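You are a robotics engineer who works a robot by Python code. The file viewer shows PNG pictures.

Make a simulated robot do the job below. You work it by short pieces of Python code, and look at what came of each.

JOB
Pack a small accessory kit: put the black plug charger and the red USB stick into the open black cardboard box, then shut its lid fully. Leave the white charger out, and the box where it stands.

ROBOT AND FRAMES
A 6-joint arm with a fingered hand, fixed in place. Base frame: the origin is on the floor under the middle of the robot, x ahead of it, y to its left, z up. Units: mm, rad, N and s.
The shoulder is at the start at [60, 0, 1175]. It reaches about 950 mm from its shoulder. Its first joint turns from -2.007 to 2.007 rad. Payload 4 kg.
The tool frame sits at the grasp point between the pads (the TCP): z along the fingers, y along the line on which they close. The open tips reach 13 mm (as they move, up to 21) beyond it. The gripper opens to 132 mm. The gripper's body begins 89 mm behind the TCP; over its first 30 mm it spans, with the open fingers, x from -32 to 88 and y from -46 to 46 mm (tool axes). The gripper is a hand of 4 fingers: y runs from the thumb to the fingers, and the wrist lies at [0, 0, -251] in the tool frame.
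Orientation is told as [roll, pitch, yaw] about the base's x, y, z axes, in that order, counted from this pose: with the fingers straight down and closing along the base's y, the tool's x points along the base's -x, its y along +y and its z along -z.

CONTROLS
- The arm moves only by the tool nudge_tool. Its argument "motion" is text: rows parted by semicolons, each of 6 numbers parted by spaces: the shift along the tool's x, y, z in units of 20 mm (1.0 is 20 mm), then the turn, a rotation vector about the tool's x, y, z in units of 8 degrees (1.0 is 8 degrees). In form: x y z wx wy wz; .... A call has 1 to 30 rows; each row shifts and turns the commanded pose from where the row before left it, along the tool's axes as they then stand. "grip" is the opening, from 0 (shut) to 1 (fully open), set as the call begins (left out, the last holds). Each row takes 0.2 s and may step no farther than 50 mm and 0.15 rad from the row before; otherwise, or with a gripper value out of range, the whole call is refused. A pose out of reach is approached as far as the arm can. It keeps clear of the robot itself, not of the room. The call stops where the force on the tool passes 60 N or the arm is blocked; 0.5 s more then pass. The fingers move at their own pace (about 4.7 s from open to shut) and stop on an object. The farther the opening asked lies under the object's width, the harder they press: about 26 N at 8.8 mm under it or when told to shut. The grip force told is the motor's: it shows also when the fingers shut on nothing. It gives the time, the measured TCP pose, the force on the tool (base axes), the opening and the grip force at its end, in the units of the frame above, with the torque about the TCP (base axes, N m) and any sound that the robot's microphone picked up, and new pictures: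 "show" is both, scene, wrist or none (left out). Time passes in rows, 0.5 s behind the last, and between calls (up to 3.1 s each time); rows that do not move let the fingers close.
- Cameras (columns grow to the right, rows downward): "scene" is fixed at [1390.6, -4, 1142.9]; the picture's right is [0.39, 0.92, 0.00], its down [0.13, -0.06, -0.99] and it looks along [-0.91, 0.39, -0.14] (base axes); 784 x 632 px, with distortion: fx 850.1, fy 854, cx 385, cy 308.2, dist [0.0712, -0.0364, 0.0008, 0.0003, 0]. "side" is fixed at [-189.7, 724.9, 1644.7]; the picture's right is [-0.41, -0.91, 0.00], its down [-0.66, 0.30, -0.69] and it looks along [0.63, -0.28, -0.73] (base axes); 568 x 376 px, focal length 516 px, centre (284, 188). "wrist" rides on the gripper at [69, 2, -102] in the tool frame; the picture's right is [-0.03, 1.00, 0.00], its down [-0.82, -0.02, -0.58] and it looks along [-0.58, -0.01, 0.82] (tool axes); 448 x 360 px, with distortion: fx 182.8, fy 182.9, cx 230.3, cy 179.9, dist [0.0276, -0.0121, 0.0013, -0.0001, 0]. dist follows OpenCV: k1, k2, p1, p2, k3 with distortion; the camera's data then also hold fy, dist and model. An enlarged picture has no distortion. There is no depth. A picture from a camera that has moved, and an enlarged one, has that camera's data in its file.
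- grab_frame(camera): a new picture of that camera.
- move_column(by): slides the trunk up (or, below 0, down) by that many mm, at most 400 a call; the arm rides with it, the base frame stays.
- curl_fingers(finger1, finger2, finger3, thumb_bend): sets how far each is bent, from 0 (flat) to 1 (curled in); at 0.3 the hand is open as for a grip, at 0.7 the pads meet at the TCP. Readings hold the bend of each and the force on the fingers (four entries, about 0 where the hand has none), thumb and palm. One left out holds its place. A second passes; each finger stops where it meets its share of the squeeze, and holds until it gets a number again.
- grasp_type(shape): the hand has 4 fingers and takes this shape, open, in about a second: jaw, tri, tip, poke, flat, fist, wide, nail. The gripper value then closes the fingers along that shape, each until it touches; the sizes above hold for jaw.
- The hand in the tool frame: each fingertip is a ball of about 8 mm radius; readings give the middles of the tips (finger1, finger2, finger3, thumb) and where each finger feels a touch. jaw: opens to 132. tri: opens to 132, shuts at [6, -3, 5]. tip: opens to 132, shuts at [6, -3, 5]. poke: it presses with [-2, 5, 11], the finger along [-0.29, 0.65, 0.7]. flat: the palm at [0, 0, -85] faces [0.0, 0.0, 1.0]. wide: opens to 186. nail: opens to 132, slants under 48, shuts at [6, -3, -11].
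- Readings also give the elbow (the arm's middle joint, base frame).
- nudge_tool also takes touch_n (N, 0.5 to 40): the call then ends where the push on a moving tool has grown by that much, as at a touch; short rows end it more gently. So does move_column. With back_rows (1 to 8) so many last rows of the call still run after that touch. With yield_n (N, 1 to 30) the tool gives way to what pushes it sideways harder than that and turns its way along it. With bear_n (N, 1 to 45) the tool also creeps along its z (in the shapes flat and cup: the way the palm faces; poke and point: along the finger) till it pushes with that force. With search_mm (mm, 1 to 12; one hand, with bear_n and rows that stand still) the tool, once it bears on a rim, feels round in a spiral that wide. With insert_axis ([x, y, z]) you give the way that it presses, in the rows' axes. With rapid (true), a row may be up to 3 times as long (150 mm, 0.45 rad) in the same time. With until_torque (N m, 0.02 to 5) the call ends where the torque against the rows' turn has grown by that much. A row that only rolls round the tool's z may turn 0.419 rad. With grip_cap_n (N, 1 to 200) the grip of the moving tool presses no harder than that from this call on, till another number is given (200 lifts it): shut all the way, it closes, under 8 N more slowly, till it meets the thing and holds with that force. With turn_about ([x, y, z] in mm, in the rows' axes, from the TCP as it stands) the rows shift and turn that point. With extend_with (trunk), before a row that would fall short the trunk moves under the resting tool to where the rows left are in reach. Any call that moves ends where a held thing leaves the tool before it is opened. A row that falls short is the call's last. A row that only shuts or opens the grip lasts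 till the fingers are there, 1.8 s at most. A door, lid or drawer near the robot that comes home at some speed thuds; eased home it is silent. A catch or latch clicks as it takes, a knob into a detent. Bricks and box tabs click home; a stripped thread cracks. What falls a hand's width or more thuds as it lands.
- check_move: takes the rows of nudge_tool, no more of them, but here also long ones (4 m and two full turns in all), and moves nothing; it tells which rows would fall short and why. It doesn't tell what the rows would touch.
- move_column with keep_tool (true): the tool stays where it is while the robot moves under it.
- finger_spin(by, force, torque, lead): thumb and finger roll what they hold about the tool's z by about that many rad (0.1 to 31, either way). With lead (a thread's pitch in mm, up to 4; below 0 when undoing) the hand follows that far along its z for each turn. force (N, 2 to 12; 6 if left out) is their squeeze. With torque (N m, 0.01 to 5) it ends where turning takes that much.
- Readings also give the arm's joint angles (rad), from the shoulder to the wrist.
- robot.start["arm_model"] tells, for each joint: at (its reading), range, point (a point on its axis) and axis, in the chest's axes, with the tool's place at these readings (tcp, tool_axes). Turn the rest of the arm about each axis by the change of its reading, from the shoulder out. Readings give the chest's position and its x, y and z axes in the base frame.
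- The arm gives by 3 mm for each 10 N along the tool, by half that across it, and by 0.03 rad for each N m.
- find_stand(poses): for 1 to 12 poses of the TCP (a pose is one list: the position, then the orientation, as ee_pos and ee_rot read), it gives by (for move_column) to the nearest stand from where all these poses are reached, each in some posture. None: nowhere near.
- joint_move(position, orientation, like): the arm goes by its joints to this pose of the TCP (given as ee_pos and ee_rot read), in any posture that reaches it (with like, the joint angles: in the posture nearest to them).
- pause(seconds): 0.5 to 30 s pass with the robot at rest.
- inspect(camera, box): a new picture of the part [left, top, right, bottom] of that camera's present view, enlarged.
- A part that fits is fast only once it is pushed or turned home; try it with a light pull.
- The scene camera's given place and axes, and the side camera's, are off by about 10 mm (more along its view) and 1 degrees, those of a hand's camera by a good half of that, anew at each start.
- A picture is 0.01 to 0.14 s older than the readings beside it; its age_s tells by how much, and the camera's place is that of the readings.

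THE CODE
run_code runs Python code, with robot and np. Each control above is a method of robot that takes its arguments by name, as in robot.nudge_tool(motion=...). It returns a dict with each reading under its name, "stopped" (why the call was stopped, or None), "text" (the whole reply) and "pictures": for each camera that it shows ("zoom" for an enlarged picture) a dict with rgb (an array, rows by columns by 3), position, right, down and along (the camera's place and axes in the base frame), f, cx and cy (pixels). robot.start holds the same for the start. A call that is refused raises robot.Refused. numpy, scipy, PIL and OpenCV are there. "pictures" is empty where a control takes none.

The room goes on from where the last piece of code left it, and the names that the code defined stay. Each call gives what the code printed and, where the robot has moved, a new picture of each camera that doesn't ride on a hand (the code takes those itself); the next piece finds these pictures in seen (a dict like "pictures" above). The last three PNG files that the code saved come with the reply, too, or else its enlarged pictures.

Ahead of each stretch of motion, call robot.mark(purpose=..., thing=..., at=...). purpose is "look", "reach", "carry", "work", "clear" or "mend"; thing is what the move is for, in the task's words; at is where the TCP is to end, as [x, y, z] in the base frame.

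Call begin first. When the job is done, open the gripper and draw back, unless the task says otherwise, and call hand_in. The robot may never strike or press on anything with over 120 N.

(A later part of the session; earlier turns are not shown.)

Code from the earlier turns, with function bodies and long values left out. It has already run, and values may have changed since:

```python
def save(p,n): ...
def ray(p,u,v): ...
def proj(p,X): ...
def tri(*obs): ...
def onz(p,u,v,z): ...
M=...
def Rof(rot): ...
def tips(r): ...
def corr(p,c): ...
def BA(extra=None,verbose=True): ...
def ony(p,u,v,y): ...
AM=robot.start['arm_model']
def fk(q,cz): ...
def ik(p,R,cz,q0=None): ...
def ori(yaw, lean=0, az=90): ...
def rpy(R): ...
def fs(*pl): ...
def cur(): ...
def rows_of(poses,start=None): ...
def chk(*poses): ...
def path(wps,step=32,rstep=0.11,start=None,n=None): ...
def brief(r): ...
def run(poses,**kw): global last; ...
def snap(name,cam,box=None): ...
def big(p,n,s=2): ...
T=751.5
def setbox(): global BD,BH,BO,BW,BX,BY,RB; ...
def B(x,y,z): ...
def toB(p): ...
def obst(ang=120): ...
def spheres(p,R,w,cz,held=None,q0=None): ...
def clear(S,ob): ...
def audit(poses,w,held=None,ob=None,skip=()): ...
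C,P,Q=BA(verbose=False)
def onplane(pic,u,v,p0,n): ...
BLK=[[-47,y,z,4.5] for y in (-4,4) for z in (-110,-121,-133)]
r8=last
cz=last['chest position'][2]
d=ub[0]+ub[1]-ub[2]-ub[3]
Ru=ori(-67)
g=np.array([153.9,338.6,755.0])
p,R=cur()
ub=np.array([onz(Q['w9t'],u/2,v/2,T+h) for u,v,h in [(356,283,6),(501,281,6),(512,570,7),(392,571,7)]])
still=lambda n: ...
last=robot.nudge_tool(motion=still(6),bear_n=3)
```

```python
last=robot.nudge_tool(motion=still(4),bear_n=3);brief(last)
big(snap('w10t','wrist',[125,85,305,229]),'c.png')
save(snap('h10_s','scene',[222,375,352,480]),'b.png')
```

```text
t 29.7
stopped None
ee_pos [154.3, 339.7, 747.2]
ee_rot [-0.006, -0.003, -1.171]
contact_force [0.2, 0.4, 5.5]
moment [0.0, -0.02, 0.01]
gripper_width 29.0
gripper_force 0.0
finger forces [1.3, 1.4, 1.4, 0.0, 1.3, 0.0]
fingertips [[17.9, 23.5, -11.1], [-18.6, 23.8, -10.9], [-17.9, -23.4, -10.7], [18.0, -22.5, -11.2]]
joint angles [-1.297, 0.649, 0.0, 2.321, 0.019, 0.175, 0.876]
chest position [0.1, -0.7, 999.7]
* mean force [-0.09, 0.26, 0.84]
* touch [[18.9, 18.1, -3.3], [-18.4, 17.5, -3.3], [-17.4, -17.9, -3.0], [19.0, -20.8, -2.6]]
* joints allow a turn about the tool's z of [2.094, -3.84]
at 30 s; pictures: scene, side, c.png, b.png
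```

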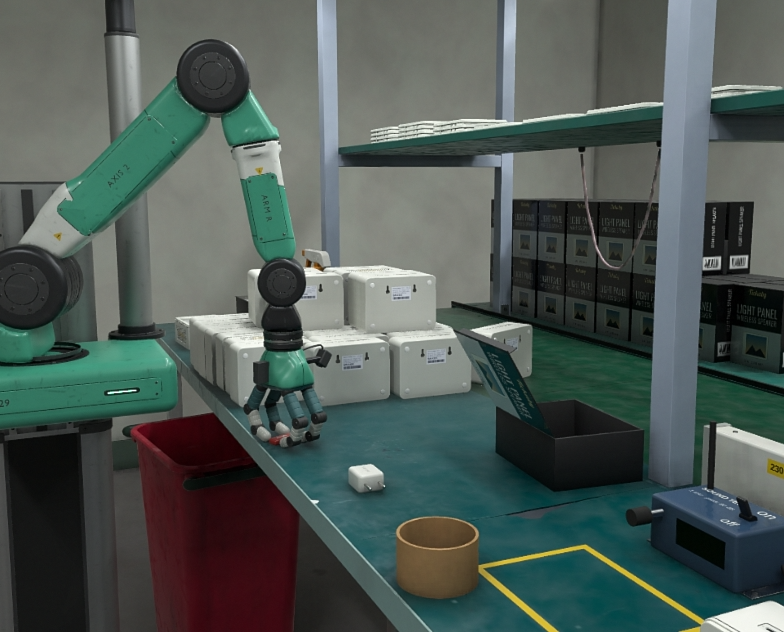

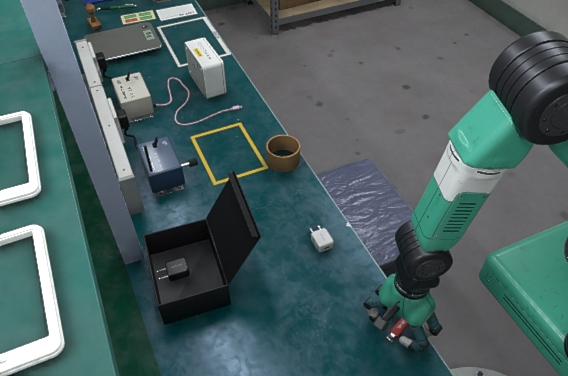

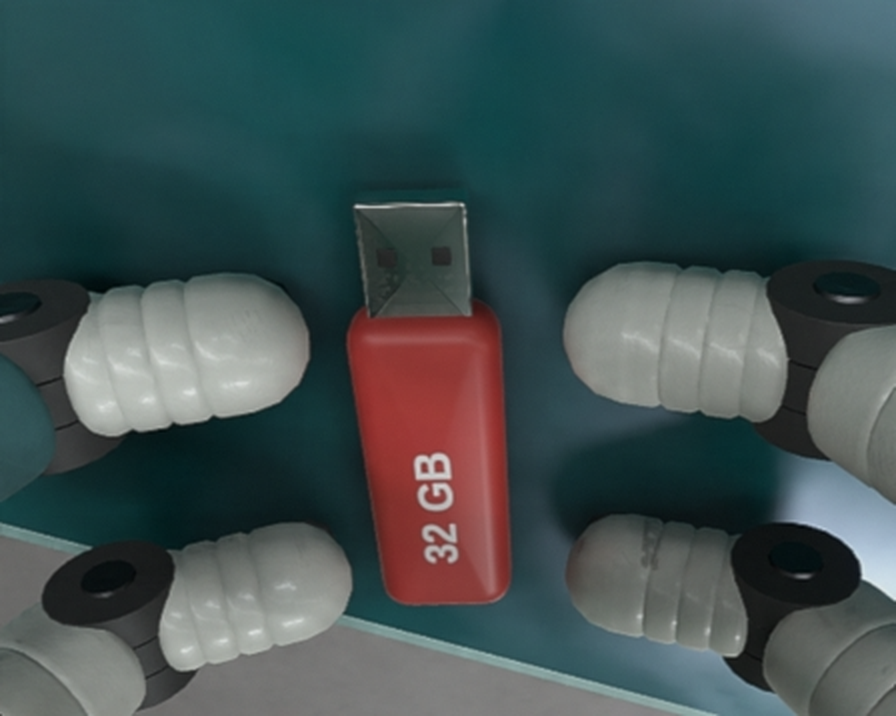

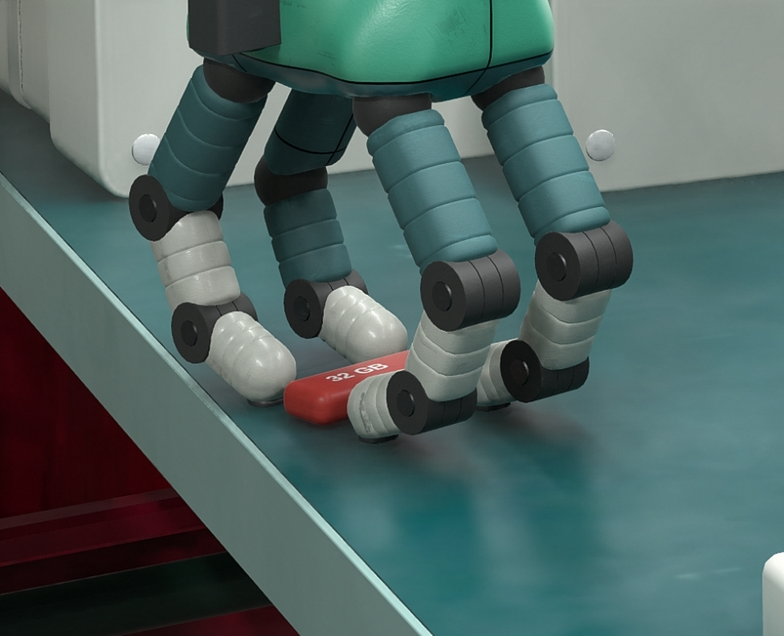

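```python
last=robot.nudge_tool(motion=still(8),grip=0,grip_cap_n=5,bear_n=3);brief(last)
big(snap('w11t','wrist',[125,85,305,229]),'c.png')
save(snap('h11_s','scene',[222,375,352,480]),'b.png')
```

```text
t 32.3
stopped None
ee_pos [153.8, 338.9, 745.7]
ee_rot [-0.006, -0.003, -1.171]
contact_force [0.2, -0.3, 2.2]
moment [-0.02, -0.05, 0.0]
gripper_width 16.7
gripper_force 4.9
finger forces [3.0, 4.6, 5.2, 0.0, 2.3, 0.1]
fingertips [[18.0, 14.5, -11.8], [-18.0, 15.4, -11.9], [-17.9, -14.9, -11.5], [18.0, -17.0, -11.8]]
joint angles [-1.297, 0.653, 0.0, 2.321, 0.017, 0.173, 0.878]
chest position [0.2, -0.7, 999.7]
* mean force [-0.08, -0.07, 2.27]
* touch [[18.8, 8.9, -9.6], [-19.2, 9.7, -9.5], [-18.0, -10.6, -9.3], [18.8, -10.8, -10.1]]
* joints allow a turn about the tool's z of [2.094, -3.84]
at 32 s; pictures: scene, side, c.png, b.png
```

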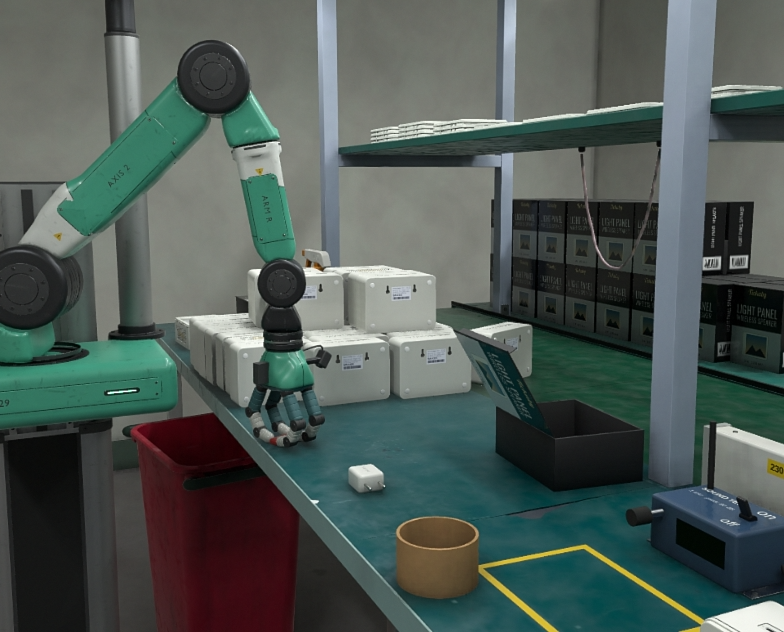

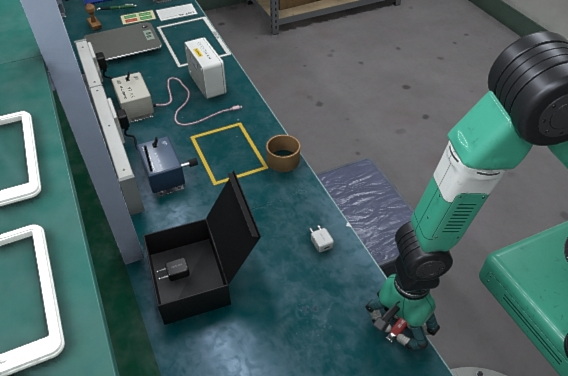

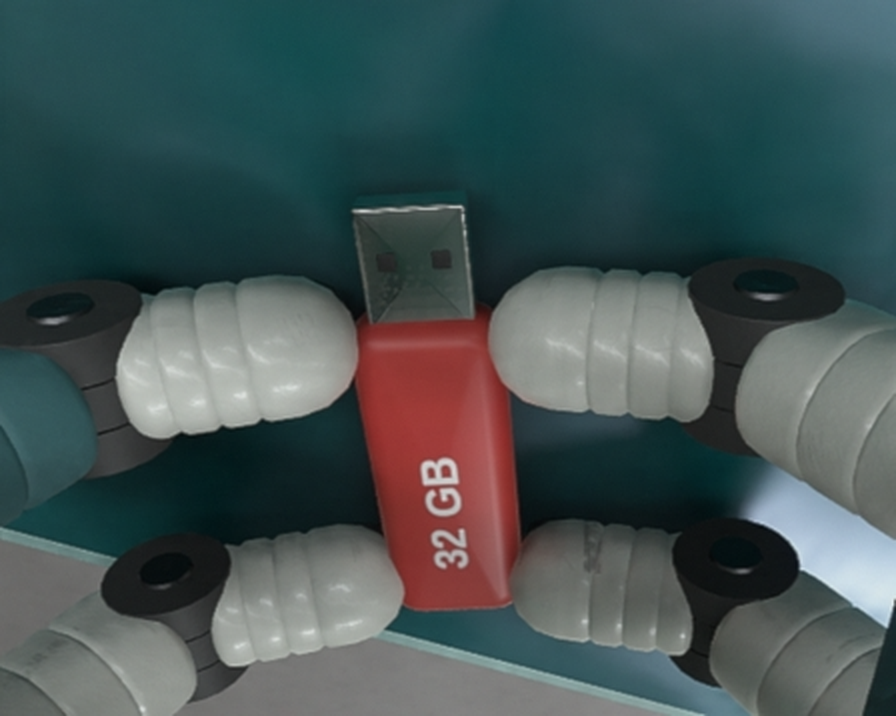

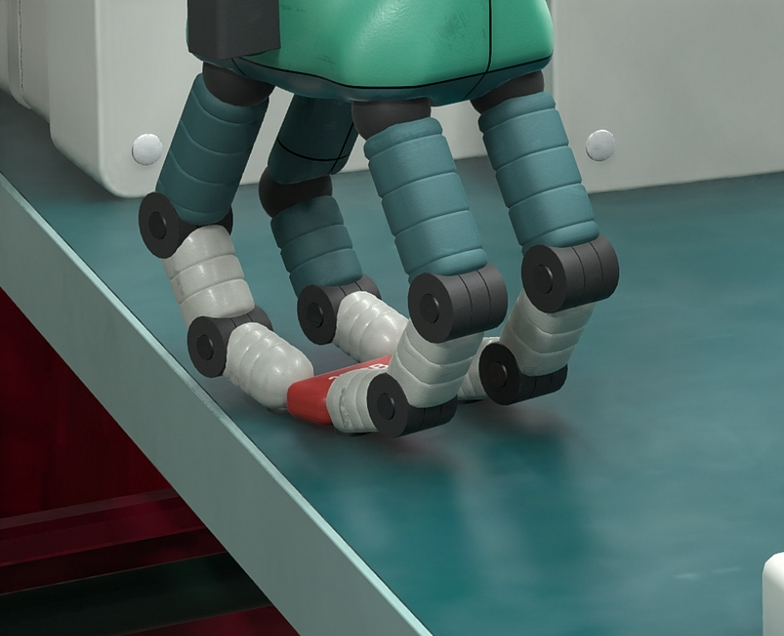

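```python
p,R=cur()
print('joints (x=-27 plane)',[R.T@(onplane(Q['h11_s'],u,v,p-28*R[:,0],R[:,0])-p) for u,v in [(427,305),(386,404),(156,221),(204,346)]])
print('open 29',[R.T@(onplane(Q['h10_s'],u,v,p-28*R[:,0],R[:,0])-p) for u,v in [(441,294),(405,401),(148,207),(189,333)]])
robot.mark(purpose='carry',thing='red USB stick',at=[405,668,765])
run([(p+[0,0,8*i],R) for i in range(1,5)])
big(snap('w12t','wrist',[125,85,305,229]),'c.png')
save(snap('h12_s','scene',[222,360,352,465]),'b.png')
```

```text
joints (x=-27 plane) [array([-28. ,  55.8, -48.7]), array([-28. ,  39.5, -20.4]), array([-28. , -52.5, -49.3]), array([-28. , -33.4, -20.1])]
open 29 [array([-28. ,  61.1, -52.5]), array([-28. ,  46.8, -22.7]), array([-28. , -55.8, -52.4]), array([-28. , -39.6, -22.2])]
t 33.6
stopped None
ee_pos [154.6, 338.5, 777.4]
ee_rot [-0.006, -0.003, -1.171]
contact_force [-0.1, 0.5, 0.0]
moment [-0.02, 0.0, 0.02]
gripper_width 16.6
gripper_force 4.9
finger forces [2.4, 3.7, 4.0, 0.0, 2.3, 0.0]
fingertips [[18.0, 14.5, -11.8], [-18.0, 15.4, -11.9], [-17.9, -14.9, -11.5], [18.0, -17.0, -11.8]]
joint angles [-1.3, 0.565, 0.0, 2.318, 0.014, 0.262, 0.885]
chest position [0.2, -0.5, 999.6]
* touch [[17.4, 8.1, -12.7], [-18.9, 9.2, -12.7], [-18.6, -9.6, -12.0], [19.6, -10.3, -11.7]]
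* joints allow a turn about the tool's z of [2.094, -3.84]
at 34 s; pictures: scene, side, c.png, b.png
```

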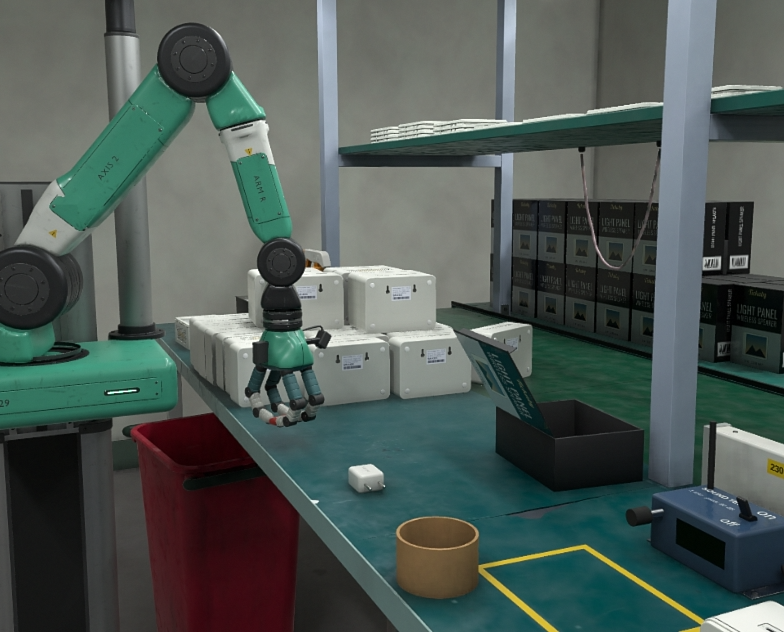

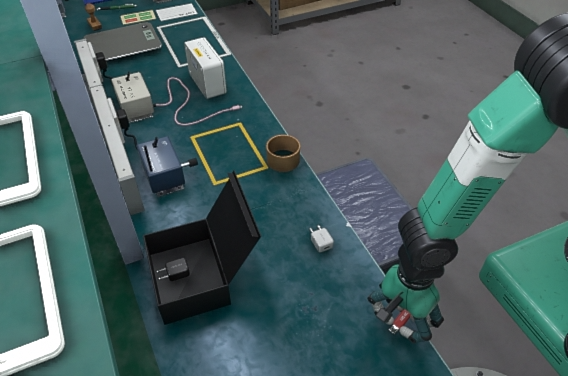

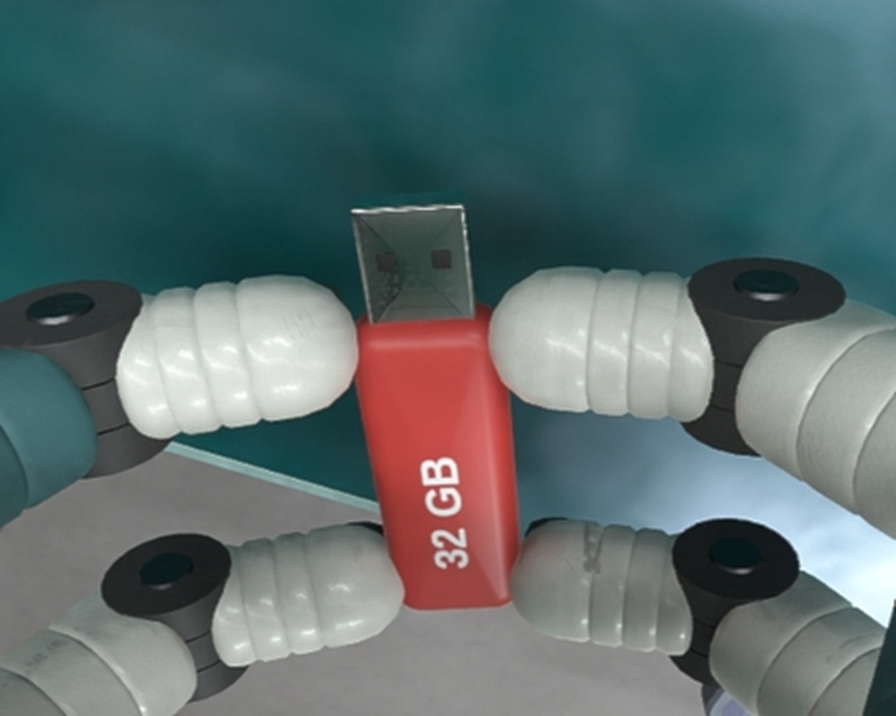

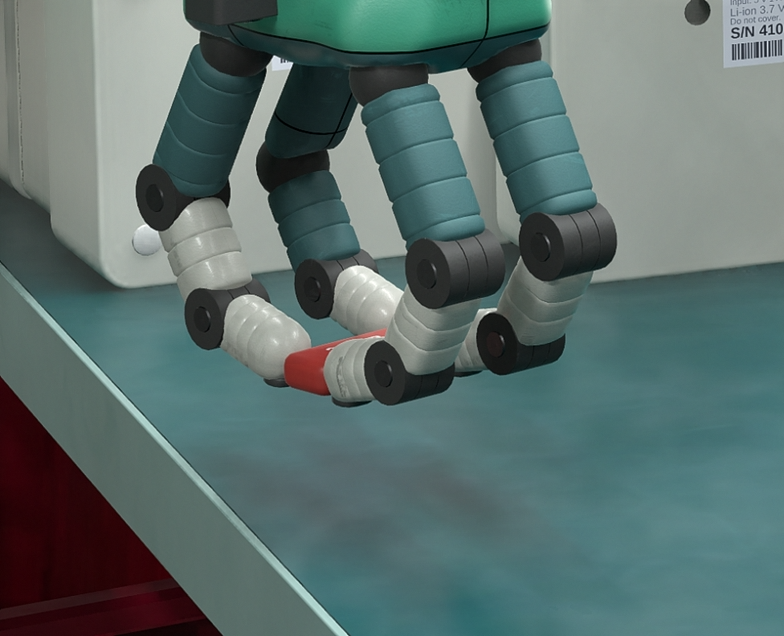

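```python
SHAPE='nail'
def hand_sph(w):
    S=[];ty=w/2+8
    if SHAPE=='nail' and w<48:
        my=np.interp(ty,[8,15.5,23,32],[49,54,58.5,62]);mz=-50;dy=ty+20.5;dz=-21;tz=-11.5
    else:
        my=np.interp(ty,[8,22,39,74],[45,50,57,63]);mz=-42;dy=np.interp(ty,[8,22,39,74],[28,39.5,53,74]);dz=np.interp(ty,[8,22,39,74],[-4,-7,-10,-17]);tz=5
    for sx in (1,-1):
        for sy in (1,-1):
            e=3 if (sx==1 and sy==-1) else 0
            J=np.array([[18*sx,31*sy,-87],[18*sx,(my+e*0.5)*sy,mz],[18*sx,dy*sy,dz],[18*sx,ty*sy,tz]]);rr=[12+e,11.5,10.5,8.7]
            for i in range(3):
                for t in (0,.33,.66): S.append([*(J[i]*(1-t)+J[i+1]*t),rr[i]*(1-t)+rr[i+1]*t])
            S.append([*J[3],8.7])
    for x in (-22,0,22):
        for y in (-34,-17,0,17,34):
            for z in (-98,-112): S.append([x,y,z,14])
    for x in (45,60,74):
        for z in (-102,-118): S.append([x,2,z,16])
    return S+[[0,0,-135,34],[0,0,-155,32],[0,0,-178,39],[0,0,-200,35]]+BLK
def spheres(p,R,w,cz,held=None,q0=None):
    S=np.array(hand_sph(w)+(held or []),float);S[:,:3]=p+S[:,:3]@R.T
    q,e=ik(np.array(p,float),R,cz,q0);_,_,pts,Rs=fk(q,cz)
    ax=Rs[5]@np.array(AM['axis'][5]);A=[[*(pts[5]+ax*t),41] for t in (-16,0,16)]
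    A+=[[*(pts[5]*(1-t)+pts[4]*t),42] for t in (.2,.4,.6,.8,1)]
    return np.vstack([S,A]),q,e,np.linalg.norm(pts[5]-pts[1])
US=[[x,y,-8.5,4.5] for x in (-18,-6,6,18) for y in (-4.5,4.5)]+[[33,y,-8.5,2.5] for y in (-5,3)]
OB=obst();OB['chg']=(B(20.4,82,-BH+14),RB,[18,20.5,12])
HS=np.array(hand_sph(25)+US+[[0,0,-251,50]],float);HS2=np.array(hand_sph(16),float)[:40];HS=np.vstack([HS2,HS])
def ev(x):
    bx,by,h,yaw,lean,az=x;p=B(bx,by,-BH+h);R=ori(yaw,lean,az)
    S=HS.copy();S[:,:3]=p+S[:,:3]@R.T;c=clear(S,OB)
    U=toB(p+np.array(US)[:,:3]@R.T)
    return c,np.linalg.norm(p-251*R[:,2]-[60,0,cz]),U,(S[:,2]-S[:,3]).min()-T-1.5
def cost(x):
    c,d,U,fl=ev(x)
    pen=sum(max(0,(2.5 if k=='chg' else 7)-v) for k,v in c.items())+max(0,d-684)+max(0,-fl)+max(0,U[:,0].max()+4.5+1.0)
    return U[:8,2].mean()+BH+8*pen
from scipy.optimize import differential_evolution
s=differential_evolution(cost,[(-35,10),(40,90),(0,35),(-125,-65),(10,32),(20,110)],seed=1,maxiter=120,popsize=14,tol=1e-4)
c,d,U,fl=ev(s.x);print(s.x,s.fun,{k:round(float(v),1) for k,v in c.items()},d,fl);print(U+[0,0,BH])
```

```text
[-10.6  73.3  30.3 -93.8  22.1  94.2] 38.14160497111679 {'lid': 7.0, 'flap': 20.2, 'wh': 21.7, 'wf': 24.7, 'w-': 7.0, 'w+': 21.9, 'post': 63.5, 'shelf': 224.7, 'white': 208.4, 'chg': 2.5} 683.9728250454393 22.940623765864757
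[[-14.5  53.4  31.7]
 [ -5.6  53.6  31.2]
 [-14.6  64.5  36.1]
 [ -5.6  64.7  35.7]
 [-14.6  75.6  40.6]
 [ -5.7  75.9  40.1]
 [-14.7  86.8  45.1]
 [ -5.7  87.   44.6]
 [-15.2 100.7  50.7]
 [ -7.3 100.9  50.3]]
at 34 s; pictures: none, as the robot has not moved
```

```python
def mk(cw,cc,dm):
    def cost(x):
        c,d,U,fl=ev(x)
        # stick's footprint must miss the charger's footprint
        e=np.abs(U[:,:2]-[20.4,82])-[18,20.5];g=(np.linalg.norm(np.maximum(e,0),axis=1)+np.minimum(e.max(1),0)-np.array(US)[:,3]).min()
        pen=sum(max(0,(cc if k=='chg' else cw)-v) for k,v in c.items())+max(0,d-dm)+max(0,-fl)+max(0,1.5-g)
        return U[:8,2].mean()+BH+8*pen
    return cost
sol={}
for a in [(6,1,686),(5,1,686),(4,0,688)]:
    s=differential_evolution(mk(*a),[(-35,10),(40,90),(0,35),(-125,-50),(10,32),(20,120)],seed=2,maxiter=150,popsize=14,tol=1e-4);sol[a]=s.x
    c,d,U,fl=ev(s.x);print(a,s.x,round(s.fun,1),{k:round(float(v),1) for k,v in c.items()},round(d),round(fl,1));print((U+[0,0,BH])[[0,1,6,7,9]].tolist().__repr__()[:0],(U+[0,0,BH])[[0,7,9]].ravel())
```

```text
(6, 1, 686) [ -17.6   79.9   26.3 -114.7   26.6  104.8] 33.9 {'lid': 6.0, 'flap': 15.6, 'wh': 8.7, 'wf': 19.4, 'w-': 6.0, 'w+': 22.4, 'post': 52.0, 'shelf': 238.3, 'white': 209.0, 'chg': 1.0} 686 14.3
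 [-27.1  62.1  28.9  -5.5  90.6  38.8  -1.3 104.   44.4]
(5, 1, 686) [ -8.5  72.8  18.9 -95.7  19.8  85.7] 26.9 {'lid': 5.1, 'flap': 24.8, 'wh': 18.9, 'wf': 24.5, 'w-': 5.0, 'w+': 22.3, 'post': 64.4, 'shelf': 224.3, 'white': 207.7, 'chg': 1.0} 685 13.3
 [-13.3  53.1  20.9  -3.6  86.8  33.   -4.8 100.9  38.1]
(4, 0, 688) [ -8.   73.8  17.4 -94.8  20.4  83. ] 25.4 {'lid': 4.1, 'flap': 23.6, 'wh': 19.2, 'wf': 23.8, 'w-': 4.0, 'w+': 22.9, 'post': 63.7, 'shelf': 226.7, 'white': 207.0, 'chg': -0.0} 683 11.5
 [-12.6  53.9  19.1  -3.6  87.6  31.7  -5.1 101.7  36.9]
at 34 s; pictures: none, as the robot has not moved
```

```python
Rq=ori(-95.5,20,86);pq=B(-8.5,73.5,-BH+20)
ps=path([([170,430,850],ori(-73,5,75)),([205,565,880],ori(-85,14,80)),([300,660,875],ori(-93,21,84)),(B(-7,68,32),ori(-95.5,22,84))],step=32)
audit(ps,16,US,OB)
cl=[min(clear(spheres(p,R,16,cz,US)[0],OB).values()) for p,R in ps]
t=robot.check_move(motion=rows_of(ps+[(pq,Rq)]))['text'];print(t)
assert t.startswith('every') and min(cl)>15
robot.mark(purpose='carry',thing='red USB stick',at=[float(v) for v in pq])
run(ps)
big(snap('w13','wrist'),'a.png')
big(snap('h13_d','side',[110,170,340,325]),'c.png')
print([ (k,proj(Q['w13'],P[k])*2) for k in ('box_h+x','box_h-x','box_f+x','box_f-x')])
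```

```text
[155.8 348.6 788.6] step 15 0.01 white 154 d 363 e 0.0 [-1.3, 0.54, 0.0, 2.29, 0.0, 0.31, 0.91]
[158.9 369.5 809.7] step 30 0.03 white 161 d 381 e 0.0 [-1.31, 0.51, 0.0, 2.22, -0.01, 0.38, 0.95]
[163.  393.7 829.8] step 32 0.04 lid 162 d 403 e 0.0 [-1.32, 0.49, 0.0, 2.15, -0.01, 0.45, 0.98]
[167.8 419.1 845.3] step 30 0.04 lid 138 d 425 e 0.0 [-1.32, 0.49, 0.0, 2.07, -0.01, 0.51, 1.01]
[173.2 446.2 855.8] step 30 0.05 lid 117 d 447 e 0.0 [-1.32, 0.51, 0.0, 1.98, 0.0, 0.55, 1.04]
[179.2 476.3 865. ] step 32 0.06 lid 97 d 470 e 0.0 [-1.32, 0.54, 0.0, 1.89, 0.01, 0.58, 1.08]
[186.2 507.5 872.8] step 33 0.06 lid 80 d 494 e 0.0 [-1.32, 0.57, 0.0, 1.79, 0.02, 0.6, 1.13]
[194.7 537.9 878.1] step 32 0.06 lid 69 d 517 e 0.0 [-1.32, 0.61, 0.0, 1.69, 0.03, 0.62, 1.17]
[205.1 565.2 880. ] step 29 0.05 lid 55 d 537 e 0.0 [-1.31, 0.66, 0.0, 1.6, 0.03, 0.64, 1.2]
[220.3 592.2 879.7] step 31 0.05 lid 42 d 558 e 0.0 [-1.29, 0.71, 0.0, 1.5, 0.05, 0.65, 1.21]
[241.4 619.6 878.7] step 35 0.05 lid 33 d 581 e 0.0 [-1.27, 0.77, 0.0, 1.39, 0.08, 0.68, 1.2]
[266.1 642.9 877.3] step 34 0.05 lid 36 d 603 e 0.0 [-1.23, 0.84, 0.0, 1.26, 0.11, 0.71, 1.18]
[292.2 657.8 875.6] step 30 0.03 flap 35 d 621 e 0.0 [-1.2, 0.89, 0.0, 1.15, 0.14, 0.75, 1.16]
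[318.6 663.3 872.9] step 27 0.02 flap 28 d 634 e 0.0 [-1.16, 0.94, 0.0, 1.07, 0.16, 0.79, 1.13]
[347.6 667.2 867.9] step 30 0.02 flap 26 d 647 e 0.0 [-1.12, 0.99, 0.0, 0.97, 0.17, 0.83, 1.11]
[379.  669.9 861.1] step 32 0.01 flap 27 d 661 e 0.0 [-1.08, 1.06, 0.0, 0.84, 0.18, 0.89, 1.08]
[402.6 670.8 855.5] step 24 0.00 flap 27 d 672 e 0.0 [-1.05, 1.12, 0.0, 0.73, 0.19, 0.95, 1.06]
[414.8 670.9 852.7] step 13 0.00 flap 27 d 678 e 0.0 [-1.03, 1.16, 0.0, 0.65, 0.19, 0.99, 1.05]
every row is in reach
fingertips at the last pose, as now bent (base frame): [[428.0, 689.0, 791.0], [426.0, 655.0, 778.0], [396.0, 659.0, 777.0], [397.0, 692.0, 791.0]]
t 37.5
stopped None
ee_pos [415.1, 671.7, 853.1]
ee_rot [0.01, 0.389, -1.658]
contact_force [-0.4, 0.1, 0.1]
moment [0.03, 0.04, 0.02]
gripper_width 16.6
gripper_force 5.0
finger forces [2.5, 3.8, 4.0, 0.1, 2.1, 0.0]
fingertips [[18.0, 14.5, -11.8], [-18.0, 15.4, -11.9], [-17.9, -14.9, -11.5], [18.0, -17.0, -11.8]]
joint angles [-1.033, 1.155, 0.0, 0.661, 0.19, 0.976, 1.042]
chest position [0.4, -0.5, 999.7]
* touch [[17.8, 8.6, -12.2], [-18.7, 9.7, -11.2], [-17.6, -9.0, -11.8], [18.7, -9.9, -12.4]]
* joints allow a turn about the tool's z of [1.92, -4.014]
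[('box_h+x', array([638.7, 470.7])), ('box_h-x', array([277.6, 486. ])), ('box_f+x', array([666.8, 165.5])), ('box_f-x', array([224.5, 184.5]))]
at 38 s; pictures: scene, side, a.png, c.png
```

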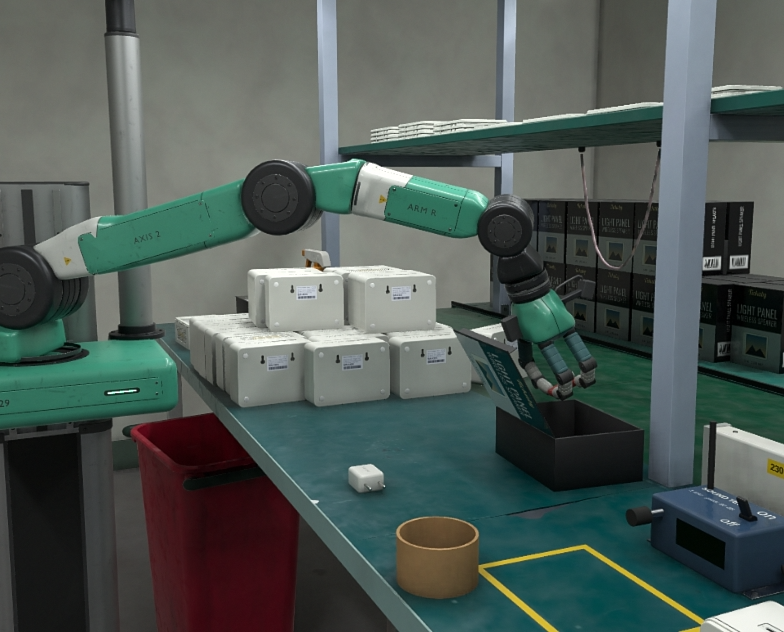

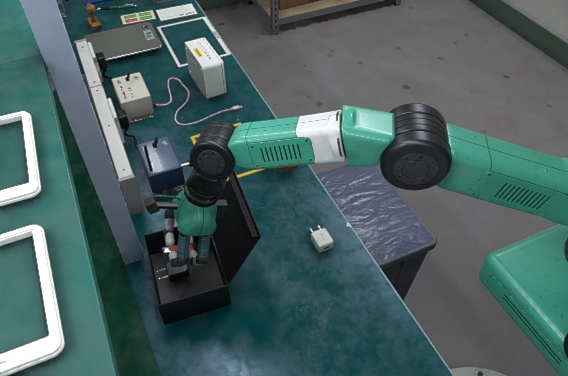

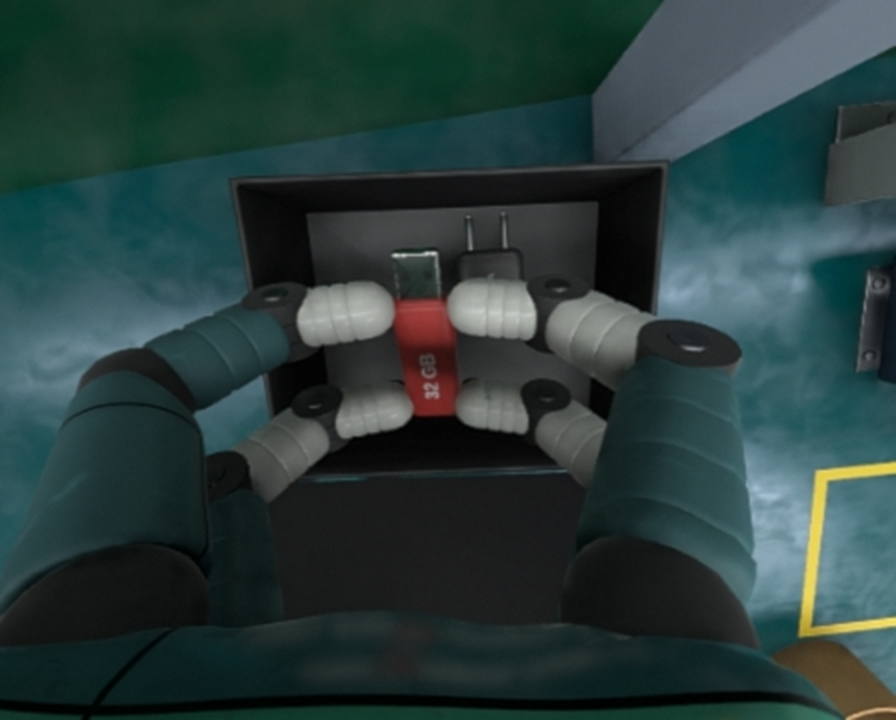

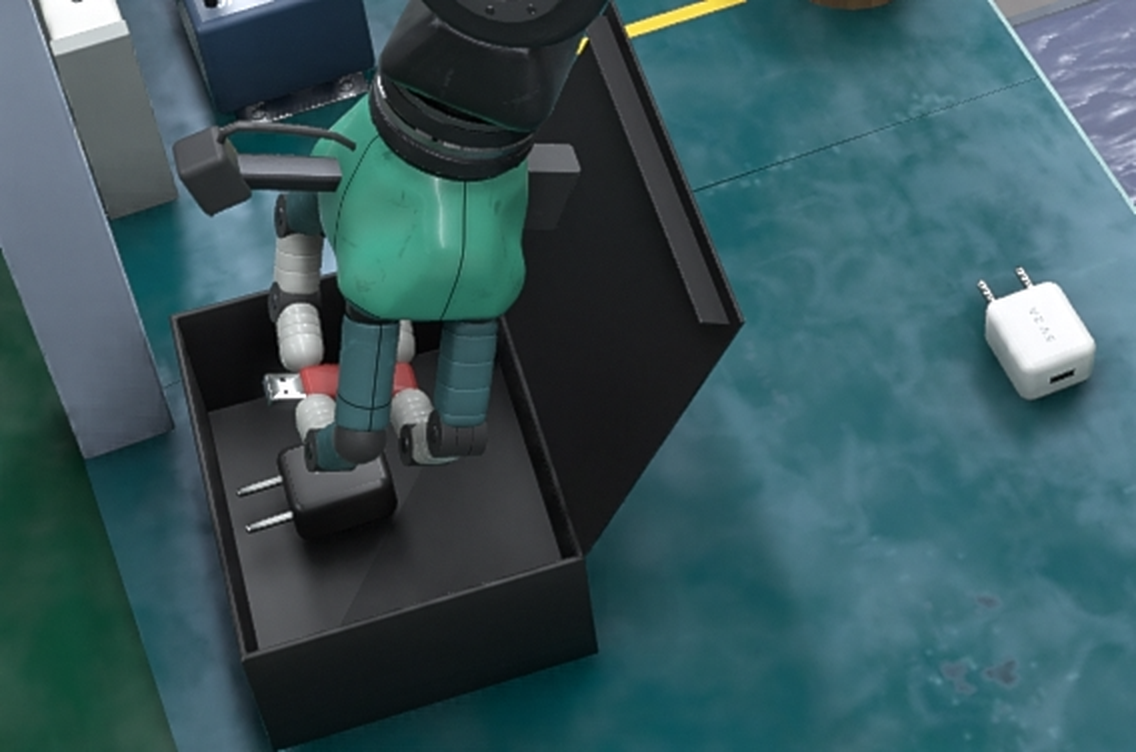

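```python
print(toB(onz(Q['w13'],668/2,160/2,BO[2])),toB(onz(Q['w13'],229/2,178/2,BO[2])))
Rq=ori(-95.5,20.3,85.5)
ps=path([(B(-8,74.5,-BH+36),Rq)],step=18)
audit(ps,16,US,OB)
run(ps)
if last['stopped'] is None and np.linalg.norm(last['contact_force'])<2.0:
    run([(B(-8,75,-BH+z),Rq) for z in (32,28,25,22,20,18.5)],touch_n=1.8)
print(toB(last['ee_pos'])+[0,0,BH]);audit([cur()],25,US,OB)
big(snap('w14','wrist'),'a.png')
big(snap('h14_d','side',[110,170,340,325]),'c.png')
```

```text
[ 86.5 132.1   0. ] [-82.3 132.7   0. ]
[415.  672.3 846.4] step 7 0.00 flap 26 d 678 e 0.0 [-1.03, 1.17, 0.0, 0.65, 0.19, 0.97, 1.04]
[414.9 673.5 832.9] step 13 0.01 flap 25 d 679 e 0.0 [-1.03, 1.2, 0.0, 0.64, 0.19, 0.97, 1.05]
[414.7 674.8 818.1] step 15 0.01 lid 25 d 681 e 0.0 [-1.04, 1.23, 0.0, 0.61, 0.19, 0.97, 1.05]
[414.5 676.1 803.3] step 15 0.01 w- 19 d 683 e 0.0 [-1.04, 1.26, 0.0, 0.58, 0.19, 0.98, 1.05]
[414.4 677.  792.8] step 11 0.01 w- 13 d 685 e 0.0 [-1.04, 1.29, 0.0, 0.55, 0.18, 0.99, 1.06]
[414.3 677.5 787.5] step 5 0.00 chg 8 d 686 e 0.0 [-1.04, 1.3, 0.0, 0.53, 0.18, 0.99, 1.06]
t 39.2
stopped None
ee_pos [412.3, 677.7, 787.5]
ee_rot [-0.007, 0.354, -1.668]
contact_force [-0.8, 0.4, -0.2]
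moment [0.01, 0.02, 0.04]
gripper_width 16.6
gripper_force 5.6
finger forces [2.4, 3.7, 4.0, 0.1, 2.1, 0.1]
fingertips [[18.0, 14.5, -11.8], [-18.0, 15.4, -11.9], [-17.9, -14.9, -11.5], [18.0, -17.0, -11.8]]
joint angles [-1.04, 1.299, 0.0, 0.548, 0.185, 0.983, 1.058]
chest position [0.2, -0.6, 999.7]
* touch [[18.4, 8.1, -11.9], [-19.3, 9.0, -11.7], [-18.4, -9.2, -12.4], [18.7, -10.0, -11.2]]
* joints allow a turn about the tool's z of [1.92, -4.014]
t 40.8
stopped None
ee_pos [415.5, 678.6, 770.5]
ee_rot [-0.007, 0.354, -1.668]
contact_force [0.2, 0.0, 0.5]
moment [0.02, -0.01, 0.0]
gripper_width 16.6
gripper_force 4.8
finger forces [2.4, 4.0, 3.8, 0.0, 2.1, 0.0]
fingertips [[18.0, 14.5, -11.8], [-18.0, 15.4, -11.9], [-17.9, -14.9, -11.5], [18.0, -17.0, -11.8]]
joint angles [-1.038, 1.33, 0.0, 0.531, 0.187, 0.969, 1.052]
chest position [0.2, -0.6, 999.6]
* touch [[18.2, 8.0, -11.9], [-18.0, 9.0, -11.0], [-18.7, -8.7, -11.4], [19.0, -10.6, -11.9]]
* joints allow a turn about the tool's z of [1.92, -4.014]
[-6.9 75.7 19. ]
[415.5 678.6 770.5] step 0 0.00 chg -2 d 687 e 0.0 [-1.04, 1.34, 0.0, 0.51, 0.18, 0.98, 1.06]
at 41 s; pictures: scene, side, a.png, c.png
```

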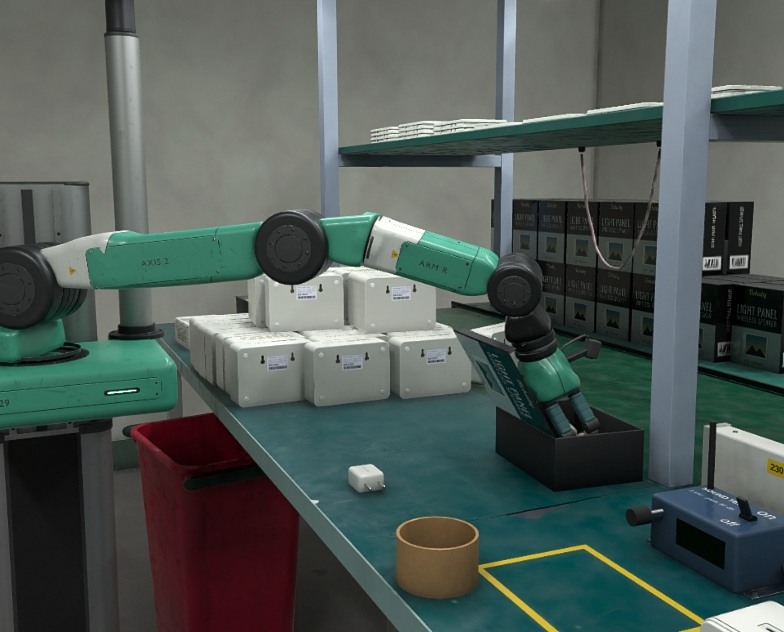

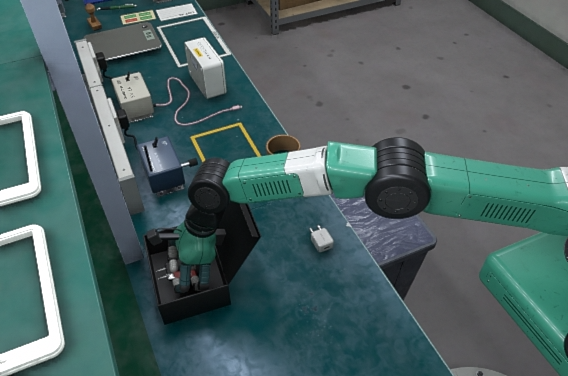

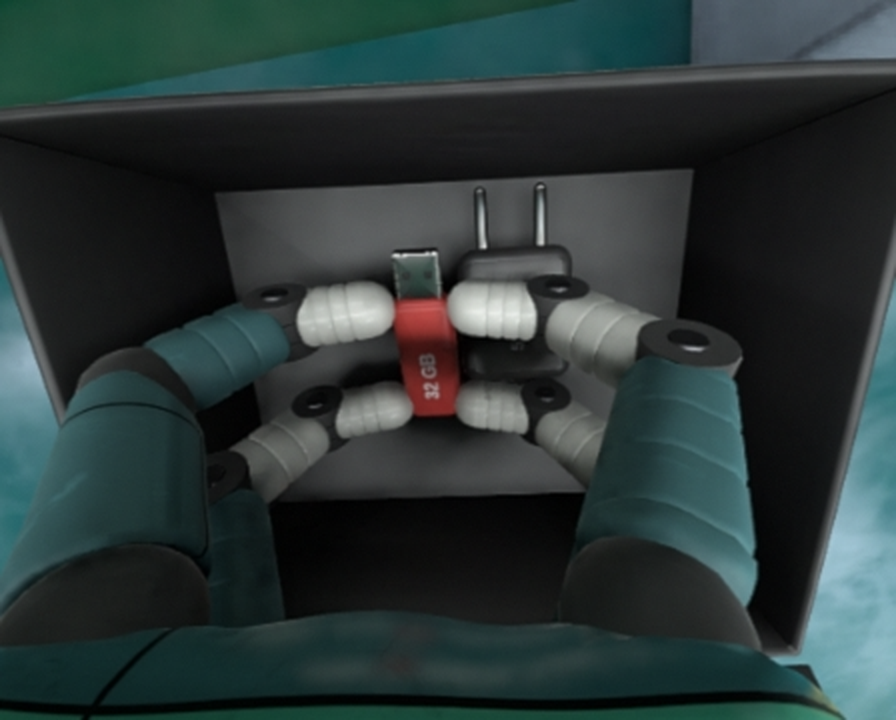

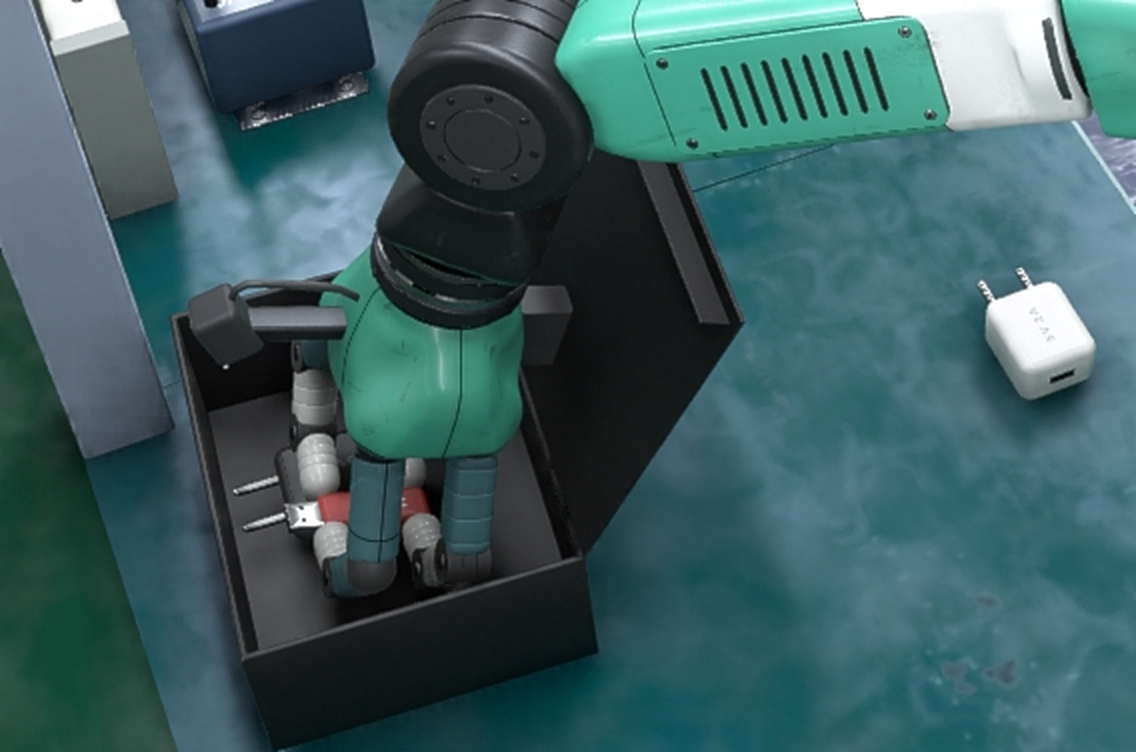

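```python
robot.mark(purpose='clear',thing='red USB stick',at=[float(v) for v in B(-8,70,35)])
last=robot.nudge_tool(motion=still(3),grip=26/132);brief(last)
big(snap('w15','wrist'),'a.png')
```

```text
t 42.2
stopped None
ee_pos [415.5, 678.6, 770.7]
ee_rot [-0.007, 0.354, -1.668]
contact_force [0.2, -0.4, 0.7]
moment [0.01, -0.01, 0.03]
gripper_width 26.1
gripper_force 0.1
finger forces [0.1, 0.0, 0.0, 0.1, 0.0, 0.0]
fingertips [[17.5, 21.4, -11.2], [-17.7, 21.1, -11.2], [-17.5, -21.2, -11.5], [18.1, -20.6, -10.7]]
joint angles [-1.038, 1.33, 0.0, 0.531, 0.187, 0.969, 1.052]
chest position [0.2, -0.6, 999.7]
* mean force [-0.04, -0.19, -0.08]
* joints allow a turn about the tool's z of [1.92, -4.014]
at 42 s; pictures: scene, side, a.png
```

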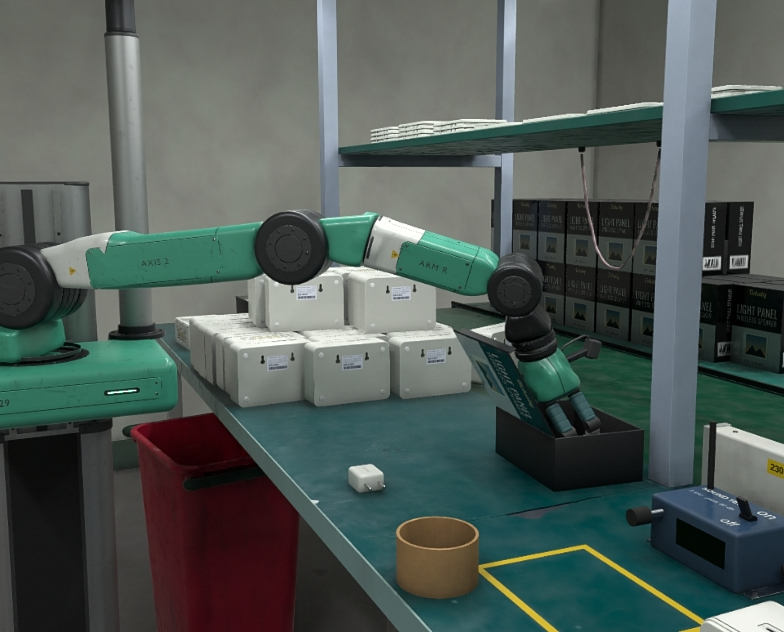

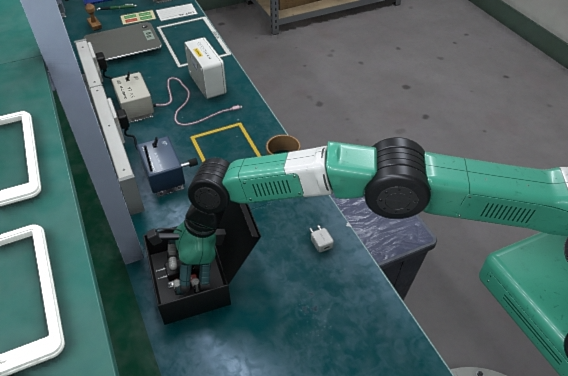

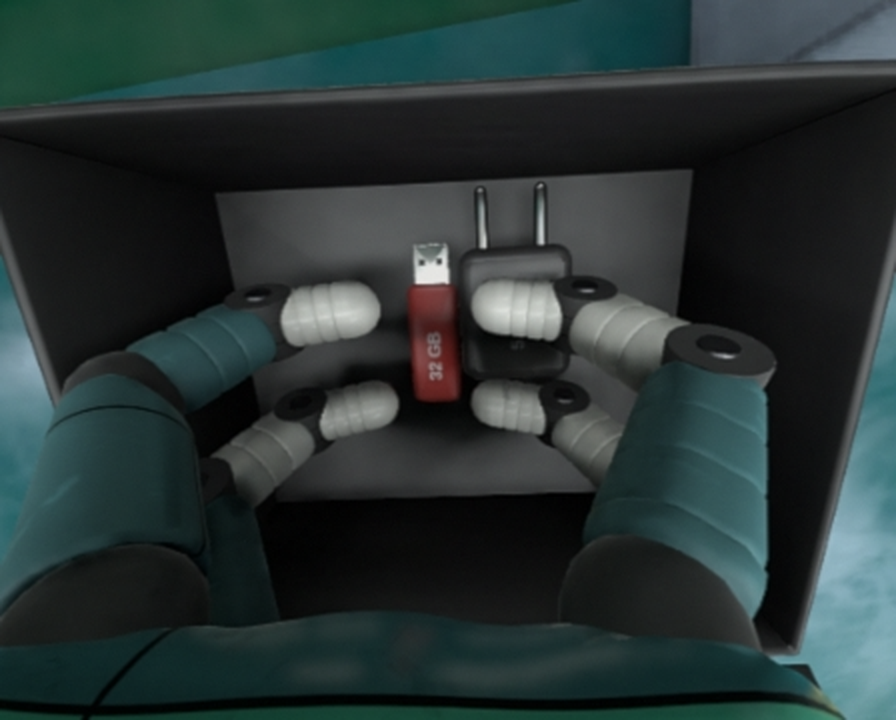

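```python
AZ=np.degrees(np.arctan2(BY[1],BY[0]))
def Rl(lean): return ori(AZ-180,lean,AZ)
HG=np.array([0,-0.5,1.2])
def lidpose(a,r,lean,gap=0,bx=-4,w=26):
    # r: radius of the upper pair of tips along the lid
    R=Rl(lean);a_=np.radians(a);u=np.array([0,np.cos(a_),np.sin(a_)]);n=np.array([0,-np.sin(a_),np.cos(a_)])
    RR=RB.T@R
    tp=np.array([[18,0,-11.2],[-18,0,-11.2]])@RR.T
    h=1.3+gap+8-(tp@n).min();s=r-tp[0]@u
    return B(*(HG+[bx,0,0]+s*u+h*n)),R
pre=lidpose(120,118,48,gap=9)
print(toB(pre[0]))
W=[(B(-7,72,-10),ori(-95.5,21,85.5)),(B(-6,48,85),Rl(26)),(B(-5,-25,158),Rl(35)),(B(-4,-88,145),Rl(42)),(B(-4,-97,100),Rl(46)),pre]
ps=path(W,step=28);print(len(ps))
audit(ps,26,None,obst())
print()
arc=[lidpose(a,118,np.interp(a,[0,120],[42,48])) for a in range(120,-1,-10)]
q=None
for a,(p,R) in zip(range(120,-1,-10),arc):
    S,q,e,d=spheres(p,R,26,cz,None,q);c=clear(S,obst(a));print(a,p,{k:round(float(c[k])) for k in ('lid','post','shelf')},round(d),round(e,1),np.round(q,2).tolist())
```

```text
[ -4.  -79.1  73.4]
16
[415.4 677.8 782.8] step 12 0.00 w- 7 d 686 e 0.0 [-1.04, 1.31, 0.0, 0.53, 0.19, 0.98, 1.06]
[415.2 675.4 806.8] step 24 0.01 w- 18 d 683 e 0.0 [-1.03, 1.26, 0.0, 0.58, 0.19, 0.98, 1.05]
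[414.9 671.4 833.5] step 27 0.01 flap 22 d 678 e 0.0 [-1.03, 1.19, 0.0, 0.65, 0.2, 0.97, 1.04]
[414.7 665.8 860.5] step 28 0.02 flap 24 d 672 e 0.0 [-1.02, 1.11, 0.0, 0.73, 0.22, 0.94, 1.01]
[414.5 658.4 886.3] step 27 0.03 flap 29 d 663 e 0.0 [-1.01, 1.04, 0.0, 0.82, 0.25, 0.91, 0.98]
[414.1 649.2 909.4] step 25 0.03 flap 44 d 653 e 0.0 [-1.0, 0.97, 0.0, 0.91, 0.28, 0.87, 0.94]
[413.2 635.1 933.9] step 28 0.03 flap 43 d 639 e 0.0 [-0.98, 0.88, 0.0, 1.03, 0.32, 0.82, 0.89]
[411.9 615.9 957.7] step 31 0.04 flap 37 d 621 e 0.0 [-0.96, 0.79, 0.0, 1.15, 0.38, 0.76, 0.82]
[410.4 594.1 974.5] step 28 0.04 flap 33 d 599 e 0.0 [-0.93, 0.7, 0.0, 1.29, 0.47, 0.7, 0.72]
[408.8 571.1 978.4] step 23 0.05 flap 29 d 572 e 0.0 [-0.9, 0.63, 0.0, 1.43, 0.59, 0.62, 0.57]
[406.9 540.2 974.5] step 31 0.05 lid 30 d 537 e 0.0 [-0.85, 0.56, 0.0, 1.61, 0.8, 0.54, 0.32]
[405.3 516.6 966.9] step 25 0.05 lid 38 d 507 e 0.0 [-0.81, 0.53, 0.0, 1.74, 1.04, 0.5, 0.05]
[404.7 508.9 946.3] step 22 0.04 lid 28 d 487 e 0.0 [-0.79, 0.54, 0.0, 1.82, 1.3, 0.48, -0.24]
[404.5 506.6 917.4] step 29 0.04 lid 15 d 472 e 0.0 [-0.78, 0.59, 0.0, 1.88, 1.57, 0.49, -0.53]
[405.3 516.3 901.5] step 19 0.02 lid 11 d 474 e 0.0 [-0.79, 0.63, 0.0, 1.88, 1.69, 0.5, -0.65]
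[405.9 524.1 894. ] step 11 0.01 lid 8 d 477 e 0.0 [-0.8, 0.66, 0.0, 1.86, 1.73, 0.5, -0.69]

120 [406.6 531.9 898.5] {'lid': -1, 'post': 209, 'shelf': 313} 484 0.0 [-0.81, 0.66, 0.0, 1.84, 1.7, 0.49, -0.64]
110 [408.  549.6 908.7] {'lid': -1, 'post': 192, 'shelf': 291} 500 0.0 [-0.83, 0.67, 0.0, 1.77, 1.58, 0.47, -0.49]
100 [409.5 568.8 915.6] {'lid': 0, 'post': 173, 'shelf': 271} 518 0.0 [-0.86, 0.69, 0.0, 1.69, 1.46, 0.45, -0.34]
90 [411.2 588.9 919.1] {'lid': 0, 'post': 153, 'shelf': 252} 536 0.0 [-0.88, 0.71, 0.0, 1.61, 1.34, 0.44, -0.2]
80 [412.8 609.3 918.9] {'lid': 0, 'post': 133, 'shelf': 235} 554 0.0 [-0.9, 0.75, 0.0, 1.52, 1.23, 0.44, -0.06]
70 [414.4 629.3 915.2] {'lid': 0, 'post': 114, 'shelf': 222} 572 0.0 [-0.92, 0.8, 0.0, 1.44, 1.12, 0.44, 0.07]
60 [416.  648.4 908. ] {'lid': 0, 'post': 96, 'shelf': 213} 588 0.0 [-0.94, 0.85, 0.0, 1.35, 1.03, 0.44, 0.18]
50 [417.4 665.9 897.6] {'lid': 1, 'post': 80, 'shelf': 209} 603 0.0 [-0.96, 0.9, 0.0, 1.26, 0.95, 0.45, 0.28]
40 [418.5 679.8 886.2] {'lid': 1, 'post': 68, 'shelf': 209} 616 0.0 [-0.97, 0.95, 0.0, 1.19, 0.88, 0.46, 0.36]
30 [419.4 690.1 875.7] {'lid': 1, 'post': 60, 'shelf': 212} 625 0.0 [-0.98, 0.99, 0.0, 1.13, 0.83, 0.47, 0.42]
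20 [420.1 699.5 863.7] {'lid': 1, 'post': 52, 'shelf': 217} 634 0.0 [-0.99, 1.03, 0.0, 1.07, 0.78, 0.48, 0.47]
10 [420.8 707.6 850.1] {'lid': 1, 'post': 47, 'shelf': 225} 642 0.0 [-1.0, 1.08, 0.0, 1.01, 0.74, 0.49, 0.51]
0 [421.3 714.2 834.9] {'lid': 1, 'post': 42, 'shelf': 237} 648 0.0 [-1.0, 1.12, 0.0, 0.96, 0.71, 0.5, 0.55]
at 42 s; pictures: none, as the robot has not moved
```

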